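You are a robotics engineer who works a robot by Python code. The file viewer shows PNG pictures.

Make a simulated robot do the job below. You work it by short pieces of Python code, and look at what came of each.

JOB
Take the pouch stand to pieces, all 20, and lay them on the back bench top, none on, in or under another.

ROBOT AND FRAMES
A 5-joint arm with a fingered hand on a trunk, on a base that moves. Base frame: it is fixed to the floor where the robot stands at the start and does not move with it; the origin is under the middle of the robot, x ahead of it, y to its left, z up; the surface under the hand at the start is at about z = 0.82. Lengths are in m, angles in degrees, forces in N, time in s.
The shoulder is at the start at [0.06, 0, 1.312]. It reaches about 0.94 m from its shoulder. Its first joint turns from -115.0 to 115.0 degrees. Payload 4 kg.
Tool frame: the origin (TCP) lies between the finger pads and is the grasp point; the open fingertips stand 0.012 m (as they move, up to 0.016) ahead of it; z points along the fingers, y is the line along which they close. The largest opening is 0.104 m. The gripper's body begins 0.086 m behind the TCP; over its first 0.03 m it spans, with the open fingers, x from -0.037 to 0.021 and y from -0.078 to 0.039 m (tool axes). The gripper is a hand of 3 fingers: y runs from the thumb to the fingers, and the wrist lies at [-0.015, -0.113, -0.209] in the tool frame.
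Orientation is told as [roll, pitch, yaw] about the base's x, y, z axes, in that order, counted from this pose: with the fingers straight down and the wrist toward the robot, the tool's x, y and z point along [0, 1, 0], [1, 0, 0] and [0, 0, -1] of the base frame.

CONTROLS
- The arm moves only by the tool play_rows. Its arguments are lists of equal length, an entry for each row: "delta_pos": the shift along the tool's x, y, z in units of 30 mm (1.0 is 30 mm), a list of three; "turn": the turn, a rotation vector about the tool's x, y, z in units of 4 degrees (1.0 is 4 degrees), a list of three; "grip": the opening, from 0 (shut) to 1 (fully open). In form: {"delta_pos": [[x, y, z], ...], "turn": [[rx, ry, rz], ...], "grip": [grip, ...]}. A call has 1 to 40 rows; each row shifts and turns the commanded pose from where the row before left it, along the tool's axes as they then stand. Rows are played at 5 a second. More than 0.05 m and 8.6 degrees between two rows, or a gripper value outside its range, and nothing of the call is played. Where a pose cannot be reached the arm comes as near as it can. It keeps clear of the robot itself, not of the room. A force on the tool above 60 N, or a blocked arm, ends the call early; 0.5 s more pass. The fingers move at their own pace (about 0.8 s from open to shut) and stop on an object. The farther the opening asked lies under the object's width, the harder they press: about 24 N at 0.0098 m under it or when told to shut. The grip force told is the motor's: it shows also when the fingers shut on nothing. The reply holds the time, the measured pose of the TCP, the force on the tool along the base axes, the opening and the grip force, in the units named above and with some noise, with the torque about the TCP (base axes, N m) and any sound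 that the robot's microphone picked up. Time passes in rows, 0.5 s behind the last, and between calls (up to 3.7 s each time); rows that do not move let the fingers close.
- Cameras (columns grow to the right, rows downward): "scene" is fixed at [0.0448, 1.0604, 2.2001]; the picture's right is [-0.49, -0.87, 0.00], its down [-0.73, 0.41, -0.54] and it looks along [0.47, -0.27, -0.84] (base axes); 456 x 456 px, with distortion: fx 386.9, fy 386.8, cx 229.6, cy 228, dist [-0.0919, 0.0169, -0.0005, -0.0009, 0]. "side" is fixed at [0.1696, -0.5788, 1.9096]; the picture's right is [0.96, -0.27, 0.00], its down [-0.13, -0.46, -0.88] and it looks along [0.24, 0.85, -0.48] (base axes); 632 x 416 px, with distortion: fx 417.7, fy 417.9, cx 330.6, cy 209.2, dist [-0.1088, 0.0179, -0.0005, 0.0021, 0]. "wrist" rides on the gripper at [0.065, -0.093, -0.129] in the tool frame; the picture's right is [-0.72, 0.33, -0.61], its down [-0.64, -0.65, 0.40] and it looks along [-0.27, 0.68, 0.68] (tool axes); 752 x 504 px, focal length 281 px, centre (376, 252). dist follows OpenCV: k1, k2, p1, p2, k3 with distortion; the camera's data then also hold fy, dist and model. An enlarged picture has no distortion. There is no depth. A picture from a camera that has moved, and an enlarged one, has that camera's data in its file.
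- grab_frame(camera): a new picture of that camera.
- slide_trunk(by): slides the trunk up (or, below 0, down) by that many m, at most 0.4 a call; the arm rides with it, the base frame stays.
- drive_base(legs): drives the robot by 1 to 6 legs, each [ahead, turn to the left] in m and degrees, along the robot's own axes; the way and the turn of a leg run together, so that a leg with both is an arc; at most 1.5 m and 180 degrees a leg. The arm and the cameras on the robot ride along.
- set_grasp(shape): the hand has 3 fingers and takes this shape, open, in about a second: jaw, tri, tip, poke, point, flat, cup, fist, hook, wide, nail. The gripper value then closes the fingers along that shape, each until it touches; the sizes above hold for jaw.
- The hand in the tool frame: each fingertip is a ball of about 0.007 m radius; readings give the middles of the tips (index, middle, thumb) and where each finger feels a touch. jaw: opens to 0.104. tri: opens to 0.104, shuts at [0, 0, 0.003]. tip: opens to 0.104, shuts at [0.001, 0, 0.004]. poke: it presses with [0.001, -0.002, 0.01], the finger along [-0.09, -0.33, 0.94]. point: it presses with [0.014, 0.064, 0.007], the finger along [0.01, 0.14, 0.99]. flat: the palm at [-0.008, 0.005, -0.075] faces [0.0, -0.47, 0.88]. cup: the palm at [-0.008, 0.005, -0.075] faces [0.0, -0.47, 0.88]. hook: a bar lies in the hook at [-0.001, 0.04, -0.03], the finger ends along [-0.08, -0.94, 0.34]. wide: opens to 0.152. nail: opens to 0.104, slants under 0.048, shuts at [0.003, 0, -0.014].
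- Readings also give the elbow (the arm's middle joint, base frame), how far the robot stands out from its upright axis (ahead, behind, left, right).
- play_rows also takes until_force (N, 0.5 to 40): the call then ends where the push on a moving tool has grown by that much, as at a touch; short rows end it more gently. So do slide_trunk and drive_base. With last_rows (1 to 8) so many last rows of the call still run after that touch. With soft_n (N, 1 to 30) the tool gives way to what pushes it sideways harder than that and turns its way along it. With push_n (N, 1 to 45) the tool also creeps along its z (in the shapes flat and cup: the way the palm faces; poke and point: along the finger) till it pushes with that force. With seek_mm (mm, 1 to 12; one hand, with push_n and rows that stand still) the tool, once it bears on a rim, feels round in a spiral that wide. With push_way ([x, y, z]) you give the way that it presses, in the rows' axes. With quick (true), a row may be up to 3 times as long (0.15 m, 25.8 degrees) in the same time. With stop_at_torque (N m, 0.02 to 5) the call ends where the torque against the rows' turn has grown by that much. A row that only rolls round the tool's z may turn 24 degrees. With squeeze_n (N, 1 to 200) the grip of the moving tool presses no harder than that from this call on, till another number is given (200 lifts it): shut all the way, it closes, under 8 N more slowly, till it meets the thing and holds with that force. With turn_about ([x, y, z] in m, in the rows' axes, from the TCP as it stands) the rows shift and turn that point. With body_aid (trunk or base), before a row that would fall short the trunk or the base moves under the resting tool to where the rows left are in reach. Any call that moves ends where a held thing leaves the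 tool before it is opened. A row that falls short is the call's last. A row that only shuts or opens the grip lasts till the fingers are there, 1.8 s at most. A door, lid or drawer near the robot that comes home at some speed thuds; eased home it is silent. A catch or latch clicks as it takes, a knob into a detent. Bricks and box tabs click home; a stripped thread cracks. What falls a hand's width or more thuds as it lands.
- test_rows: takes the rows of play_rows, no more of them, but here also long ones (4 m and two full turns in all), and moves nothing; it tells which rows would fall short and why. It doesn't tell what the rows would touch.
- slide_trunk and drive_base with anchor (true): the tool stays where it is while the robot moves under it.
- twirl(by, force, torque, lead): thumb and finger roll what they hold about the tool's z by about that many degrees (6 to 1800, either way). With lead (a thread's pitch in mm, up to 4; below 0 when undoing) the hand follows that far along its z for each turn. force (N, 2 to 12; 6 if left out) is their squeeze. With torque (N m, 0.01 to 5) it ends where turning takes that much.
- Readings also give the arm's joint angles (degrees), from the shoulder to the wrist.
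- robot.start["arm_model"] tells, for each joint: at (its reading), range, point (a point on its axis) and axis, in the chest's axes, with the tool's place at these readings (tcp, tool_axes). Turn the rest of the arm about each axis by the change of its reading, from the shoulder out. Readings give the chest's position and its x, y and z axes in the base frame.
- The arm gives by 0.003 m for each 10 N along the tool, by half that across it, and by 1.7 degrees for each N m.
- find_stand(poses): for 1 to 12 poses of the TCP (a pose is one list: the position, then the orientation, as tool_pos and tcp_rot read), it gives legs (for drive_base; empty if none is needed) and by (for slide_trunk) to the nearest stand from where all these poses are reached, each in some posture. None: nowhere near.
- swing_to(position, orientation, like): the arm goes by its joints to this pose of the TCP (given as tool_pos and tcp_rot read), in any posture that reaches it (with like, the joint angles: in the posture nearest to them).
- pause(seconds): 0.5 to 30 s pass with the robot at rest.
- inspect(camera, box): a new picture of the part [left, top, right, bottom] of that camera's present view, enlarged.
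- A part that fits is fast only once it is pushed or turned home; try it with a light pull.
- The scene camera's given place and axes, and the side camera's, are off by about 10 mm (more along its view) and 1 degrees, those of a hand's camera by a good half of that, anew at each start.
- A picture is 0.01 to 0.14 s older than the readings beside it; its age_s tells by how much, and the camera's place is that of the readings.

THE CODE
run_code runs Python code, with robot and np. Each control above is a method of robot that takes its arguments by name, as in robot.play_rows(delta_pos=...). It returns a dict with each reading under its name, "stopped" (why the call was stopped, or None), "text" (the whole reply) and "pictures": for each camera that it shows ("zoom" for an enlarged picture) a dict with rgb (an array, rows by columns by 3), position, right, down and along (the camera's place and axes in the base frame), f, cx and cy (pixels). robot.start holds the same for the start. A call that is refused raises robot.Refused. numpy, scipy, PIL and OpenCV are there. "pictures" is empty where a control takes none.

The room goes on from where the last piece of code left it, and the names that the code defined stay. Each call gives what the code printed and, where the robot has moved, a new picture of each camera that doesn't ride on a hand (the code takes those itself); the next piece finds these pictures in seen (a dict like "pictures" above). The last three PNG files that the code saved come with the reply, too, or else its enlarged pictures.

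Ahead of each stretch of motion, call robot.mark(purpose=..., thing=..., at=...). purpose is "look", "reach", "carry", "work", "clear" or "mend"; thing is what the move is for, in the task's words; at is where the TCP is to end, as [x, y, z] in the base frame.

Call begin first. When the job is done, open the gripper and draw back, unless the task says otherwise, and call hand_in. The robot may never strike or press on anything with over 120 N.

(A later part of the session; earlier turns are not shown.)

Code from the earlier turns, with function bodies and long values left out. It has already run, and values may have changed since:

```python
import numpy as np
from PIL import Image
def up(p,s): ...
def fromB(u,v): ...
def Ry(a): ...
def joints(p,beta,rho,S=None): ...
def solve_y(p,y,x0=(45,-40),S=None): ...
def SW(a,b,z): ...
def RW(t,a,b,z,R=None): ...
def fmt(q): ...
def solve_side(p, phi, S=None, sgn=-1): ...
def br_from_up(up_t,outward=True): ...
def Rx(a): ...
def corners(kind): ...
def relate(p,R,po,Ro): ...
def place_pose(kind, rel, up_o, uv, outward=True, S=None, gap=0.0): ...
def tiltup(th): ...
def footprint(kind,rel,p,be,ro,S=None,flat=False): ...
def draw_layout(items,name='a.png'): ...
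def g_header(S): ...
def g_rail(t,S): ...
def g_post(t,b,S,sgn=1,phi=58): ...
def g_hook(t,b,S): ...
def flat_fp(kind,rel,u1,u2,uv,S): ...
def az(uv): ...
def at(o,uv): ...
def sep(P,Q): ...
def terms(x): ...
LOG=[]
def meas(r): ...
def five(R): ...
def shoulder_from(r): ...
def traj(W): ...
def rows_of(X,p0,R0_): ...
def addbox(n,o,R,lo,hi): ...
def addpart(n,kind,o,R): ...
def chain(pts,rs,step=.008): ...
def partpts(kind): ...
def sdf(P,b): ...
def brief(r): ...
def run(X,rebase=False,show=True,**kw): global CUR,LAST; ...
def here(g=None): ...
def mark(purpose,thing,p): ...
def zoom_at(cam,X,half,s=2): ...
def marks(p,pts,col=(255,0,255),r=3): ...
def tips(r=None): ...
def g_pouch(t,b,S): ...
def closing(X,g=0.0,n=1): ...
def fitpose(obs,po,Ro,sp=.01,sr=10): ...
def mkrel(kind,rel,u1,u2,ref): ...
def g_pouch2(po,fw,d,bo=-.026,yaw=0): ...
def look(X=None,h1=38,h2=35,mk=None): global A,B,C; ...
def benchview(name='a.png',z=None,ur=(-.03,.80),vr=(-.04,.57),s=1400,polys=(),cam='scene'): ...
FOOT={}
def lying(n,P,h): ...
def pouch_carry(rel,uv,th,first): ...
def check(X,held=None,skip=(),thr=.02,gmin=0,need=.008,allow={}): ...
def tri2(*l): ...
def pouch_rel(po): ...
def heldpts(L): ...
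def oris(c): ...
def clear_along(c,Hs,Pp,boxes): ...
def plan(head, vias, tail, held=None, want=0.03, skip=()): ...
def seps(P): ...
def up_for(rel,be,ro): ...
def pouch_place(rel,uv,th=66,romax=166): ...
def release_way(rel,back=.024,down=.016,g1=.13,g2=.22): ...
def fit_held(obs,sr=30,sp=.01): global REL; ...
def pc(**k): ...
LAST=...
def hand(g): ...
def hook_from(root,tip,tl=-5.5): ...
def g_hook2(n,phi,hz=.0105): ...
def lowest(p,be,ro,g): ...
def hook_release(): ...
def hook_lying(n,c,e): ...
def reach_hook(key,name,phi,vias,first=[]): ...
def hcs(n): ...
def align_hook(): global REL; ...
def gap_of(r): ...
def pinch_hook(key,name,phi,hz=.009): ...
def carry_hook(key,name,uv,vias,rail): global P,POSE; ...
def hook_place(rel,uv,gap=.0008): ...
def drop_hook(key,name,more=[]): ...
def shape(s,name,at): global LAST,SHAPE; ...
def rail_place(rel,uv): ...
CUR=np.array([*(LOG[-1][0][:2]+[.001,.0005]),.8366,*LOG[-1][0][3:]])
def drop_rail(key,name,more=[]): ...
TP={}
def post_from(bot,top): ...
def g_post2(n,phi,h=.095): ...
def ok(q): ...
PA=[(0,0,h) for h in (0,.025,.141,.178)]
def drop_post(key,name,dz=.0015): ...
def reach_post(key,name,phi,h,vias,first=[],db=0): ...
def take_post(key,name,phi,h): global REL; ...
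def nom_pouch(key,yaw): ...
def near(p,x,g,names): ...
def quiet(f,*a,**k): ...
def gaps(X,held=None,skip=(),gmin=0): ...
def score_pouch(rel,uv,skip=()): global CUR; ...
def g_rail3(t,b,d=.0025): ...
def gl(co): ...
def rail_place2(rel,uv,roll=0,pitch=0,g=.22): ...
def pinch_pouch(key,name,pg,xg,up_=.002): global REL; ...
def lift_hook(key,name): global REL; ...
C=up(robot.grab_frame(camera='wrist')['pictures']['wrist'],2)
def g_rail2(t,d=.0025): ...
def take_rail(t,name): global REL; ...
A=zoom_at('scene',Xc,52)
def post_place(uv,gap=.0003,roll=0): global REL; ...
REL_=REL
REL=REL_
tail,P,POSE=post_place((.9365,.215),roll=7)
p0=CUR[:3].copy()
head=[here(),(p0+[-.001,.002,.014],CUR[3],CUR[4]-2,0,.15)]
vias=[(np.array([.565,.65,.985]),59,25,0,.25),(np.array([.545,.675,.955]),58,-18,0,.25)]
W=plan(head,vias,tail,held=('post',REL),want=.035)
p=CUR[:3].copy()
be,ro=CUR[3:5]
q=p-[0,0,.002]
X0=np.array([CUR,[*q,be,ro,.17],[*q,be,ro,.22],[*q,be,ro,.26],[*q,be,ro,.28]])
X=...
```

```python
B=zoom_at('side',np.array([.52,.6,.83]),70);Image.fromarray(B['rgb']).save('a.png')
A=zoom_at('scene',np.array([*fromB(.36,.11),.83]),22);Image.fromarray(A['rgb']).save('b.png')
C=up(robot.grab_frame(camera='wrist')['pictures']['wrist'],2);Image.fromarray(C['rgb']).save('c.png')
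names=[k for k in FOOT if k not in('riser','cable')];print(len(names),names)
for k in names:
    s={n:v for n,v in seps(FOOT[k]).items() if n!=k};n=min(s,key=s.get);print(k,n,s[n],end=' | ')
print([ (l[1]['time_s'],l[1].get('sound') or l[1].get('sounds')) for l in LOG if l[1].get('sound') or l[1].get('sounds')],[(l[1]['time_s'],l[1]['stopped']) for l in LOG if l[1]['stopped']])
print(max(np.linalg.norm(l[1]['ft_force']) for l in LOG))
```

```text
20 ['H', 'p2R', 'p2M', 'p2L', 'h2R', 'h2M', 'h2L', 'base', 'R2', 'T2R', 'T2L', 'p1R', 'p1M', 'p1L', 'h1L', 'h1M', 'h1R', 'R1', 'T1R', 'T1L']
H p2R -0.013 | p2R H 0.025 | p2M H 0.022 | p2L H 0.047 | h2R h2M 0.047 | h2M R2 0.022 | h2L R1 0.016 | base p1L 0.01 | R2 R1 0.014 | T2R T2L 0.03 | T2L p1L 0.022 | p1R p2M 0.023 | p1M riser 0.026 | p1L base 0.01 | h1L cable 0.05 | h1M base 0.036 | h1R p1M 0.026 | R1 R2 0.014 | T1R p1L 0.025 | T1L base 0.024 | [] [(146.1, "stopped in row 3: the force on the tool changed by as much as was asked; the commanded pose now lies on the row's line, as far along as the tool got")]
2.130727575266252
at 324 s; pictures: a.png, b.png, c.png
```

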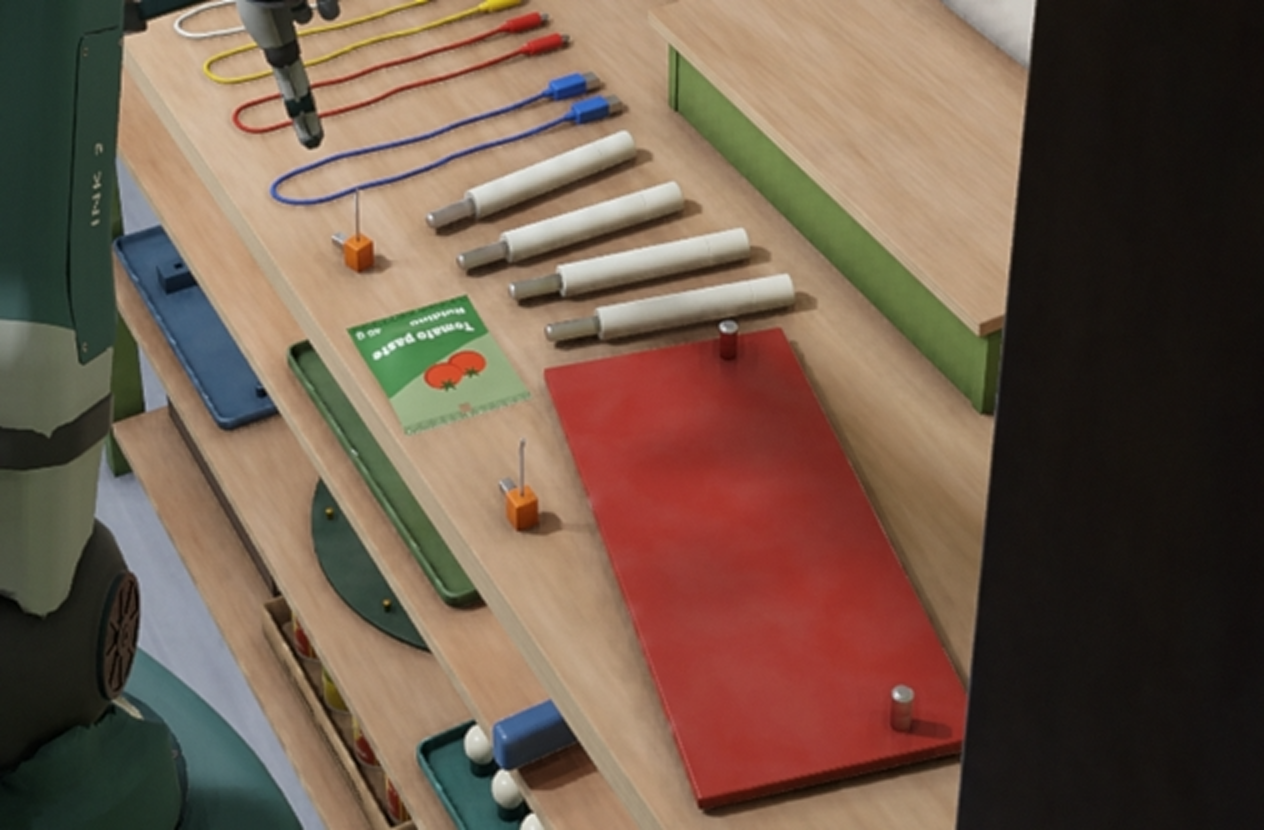

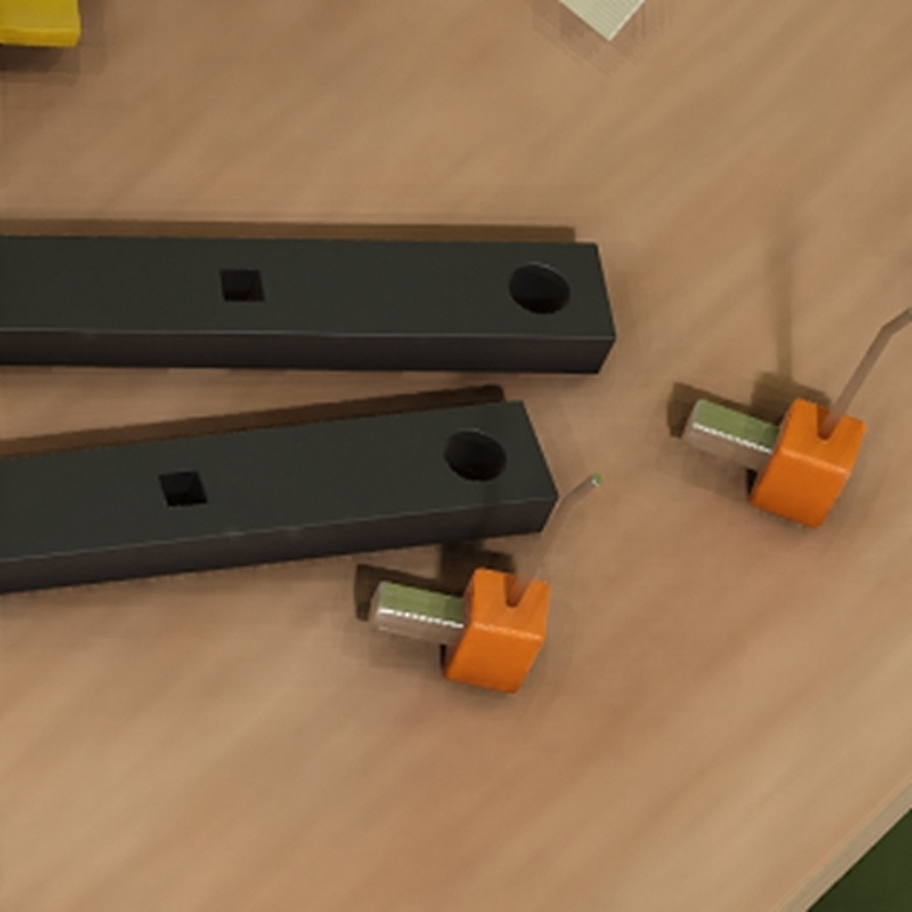

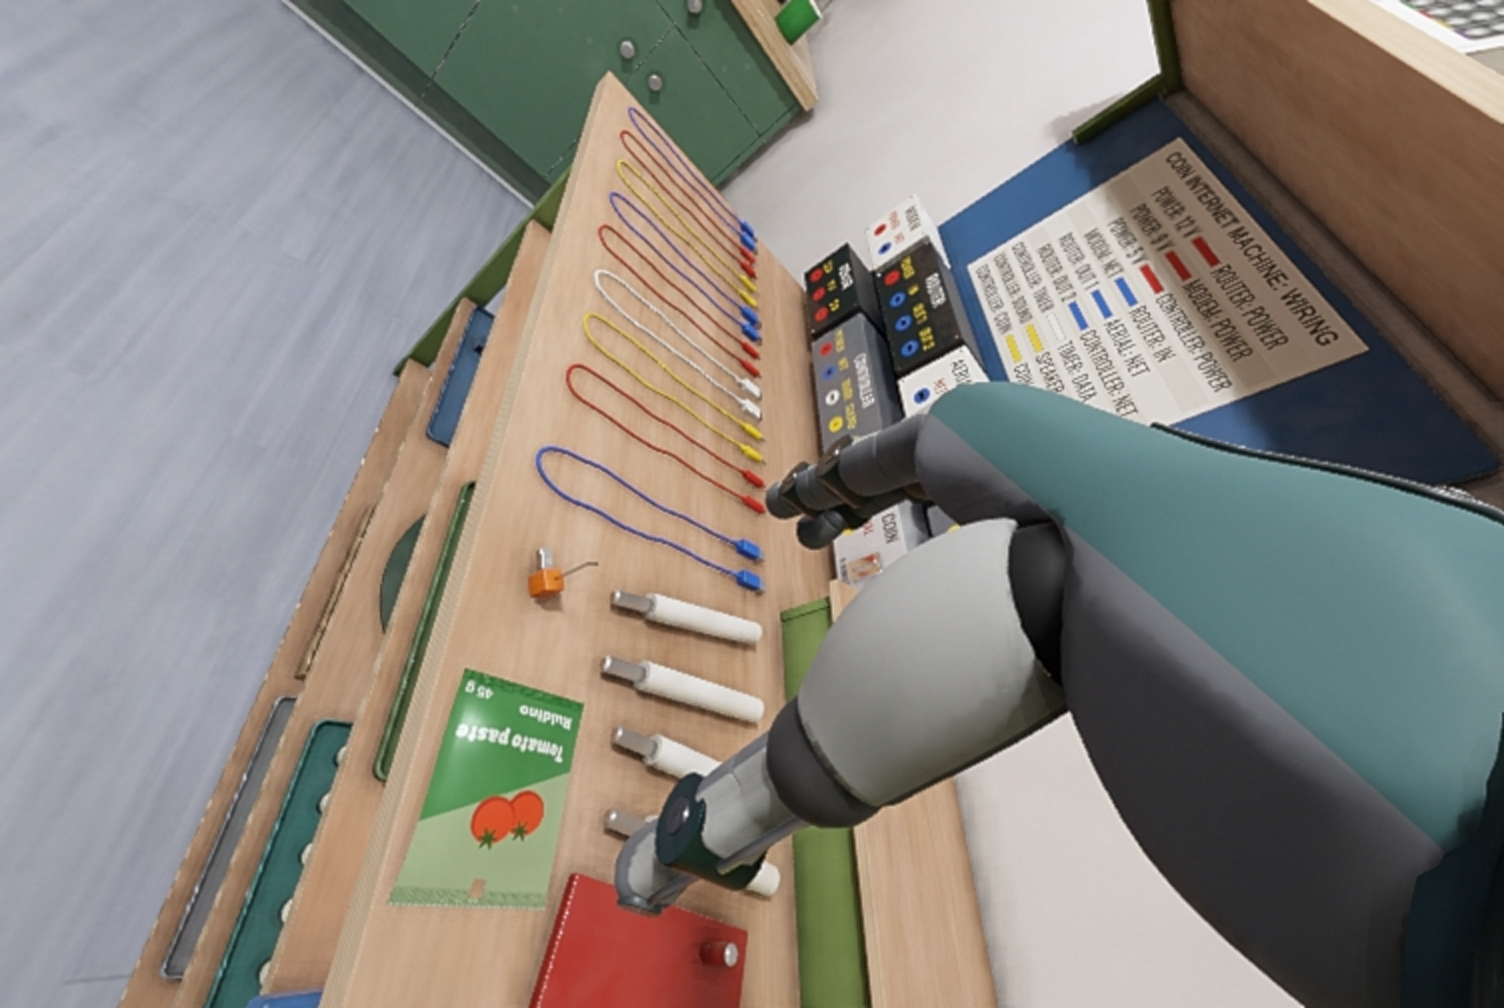

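Request:
hand_in()

```text
Handed in.
```

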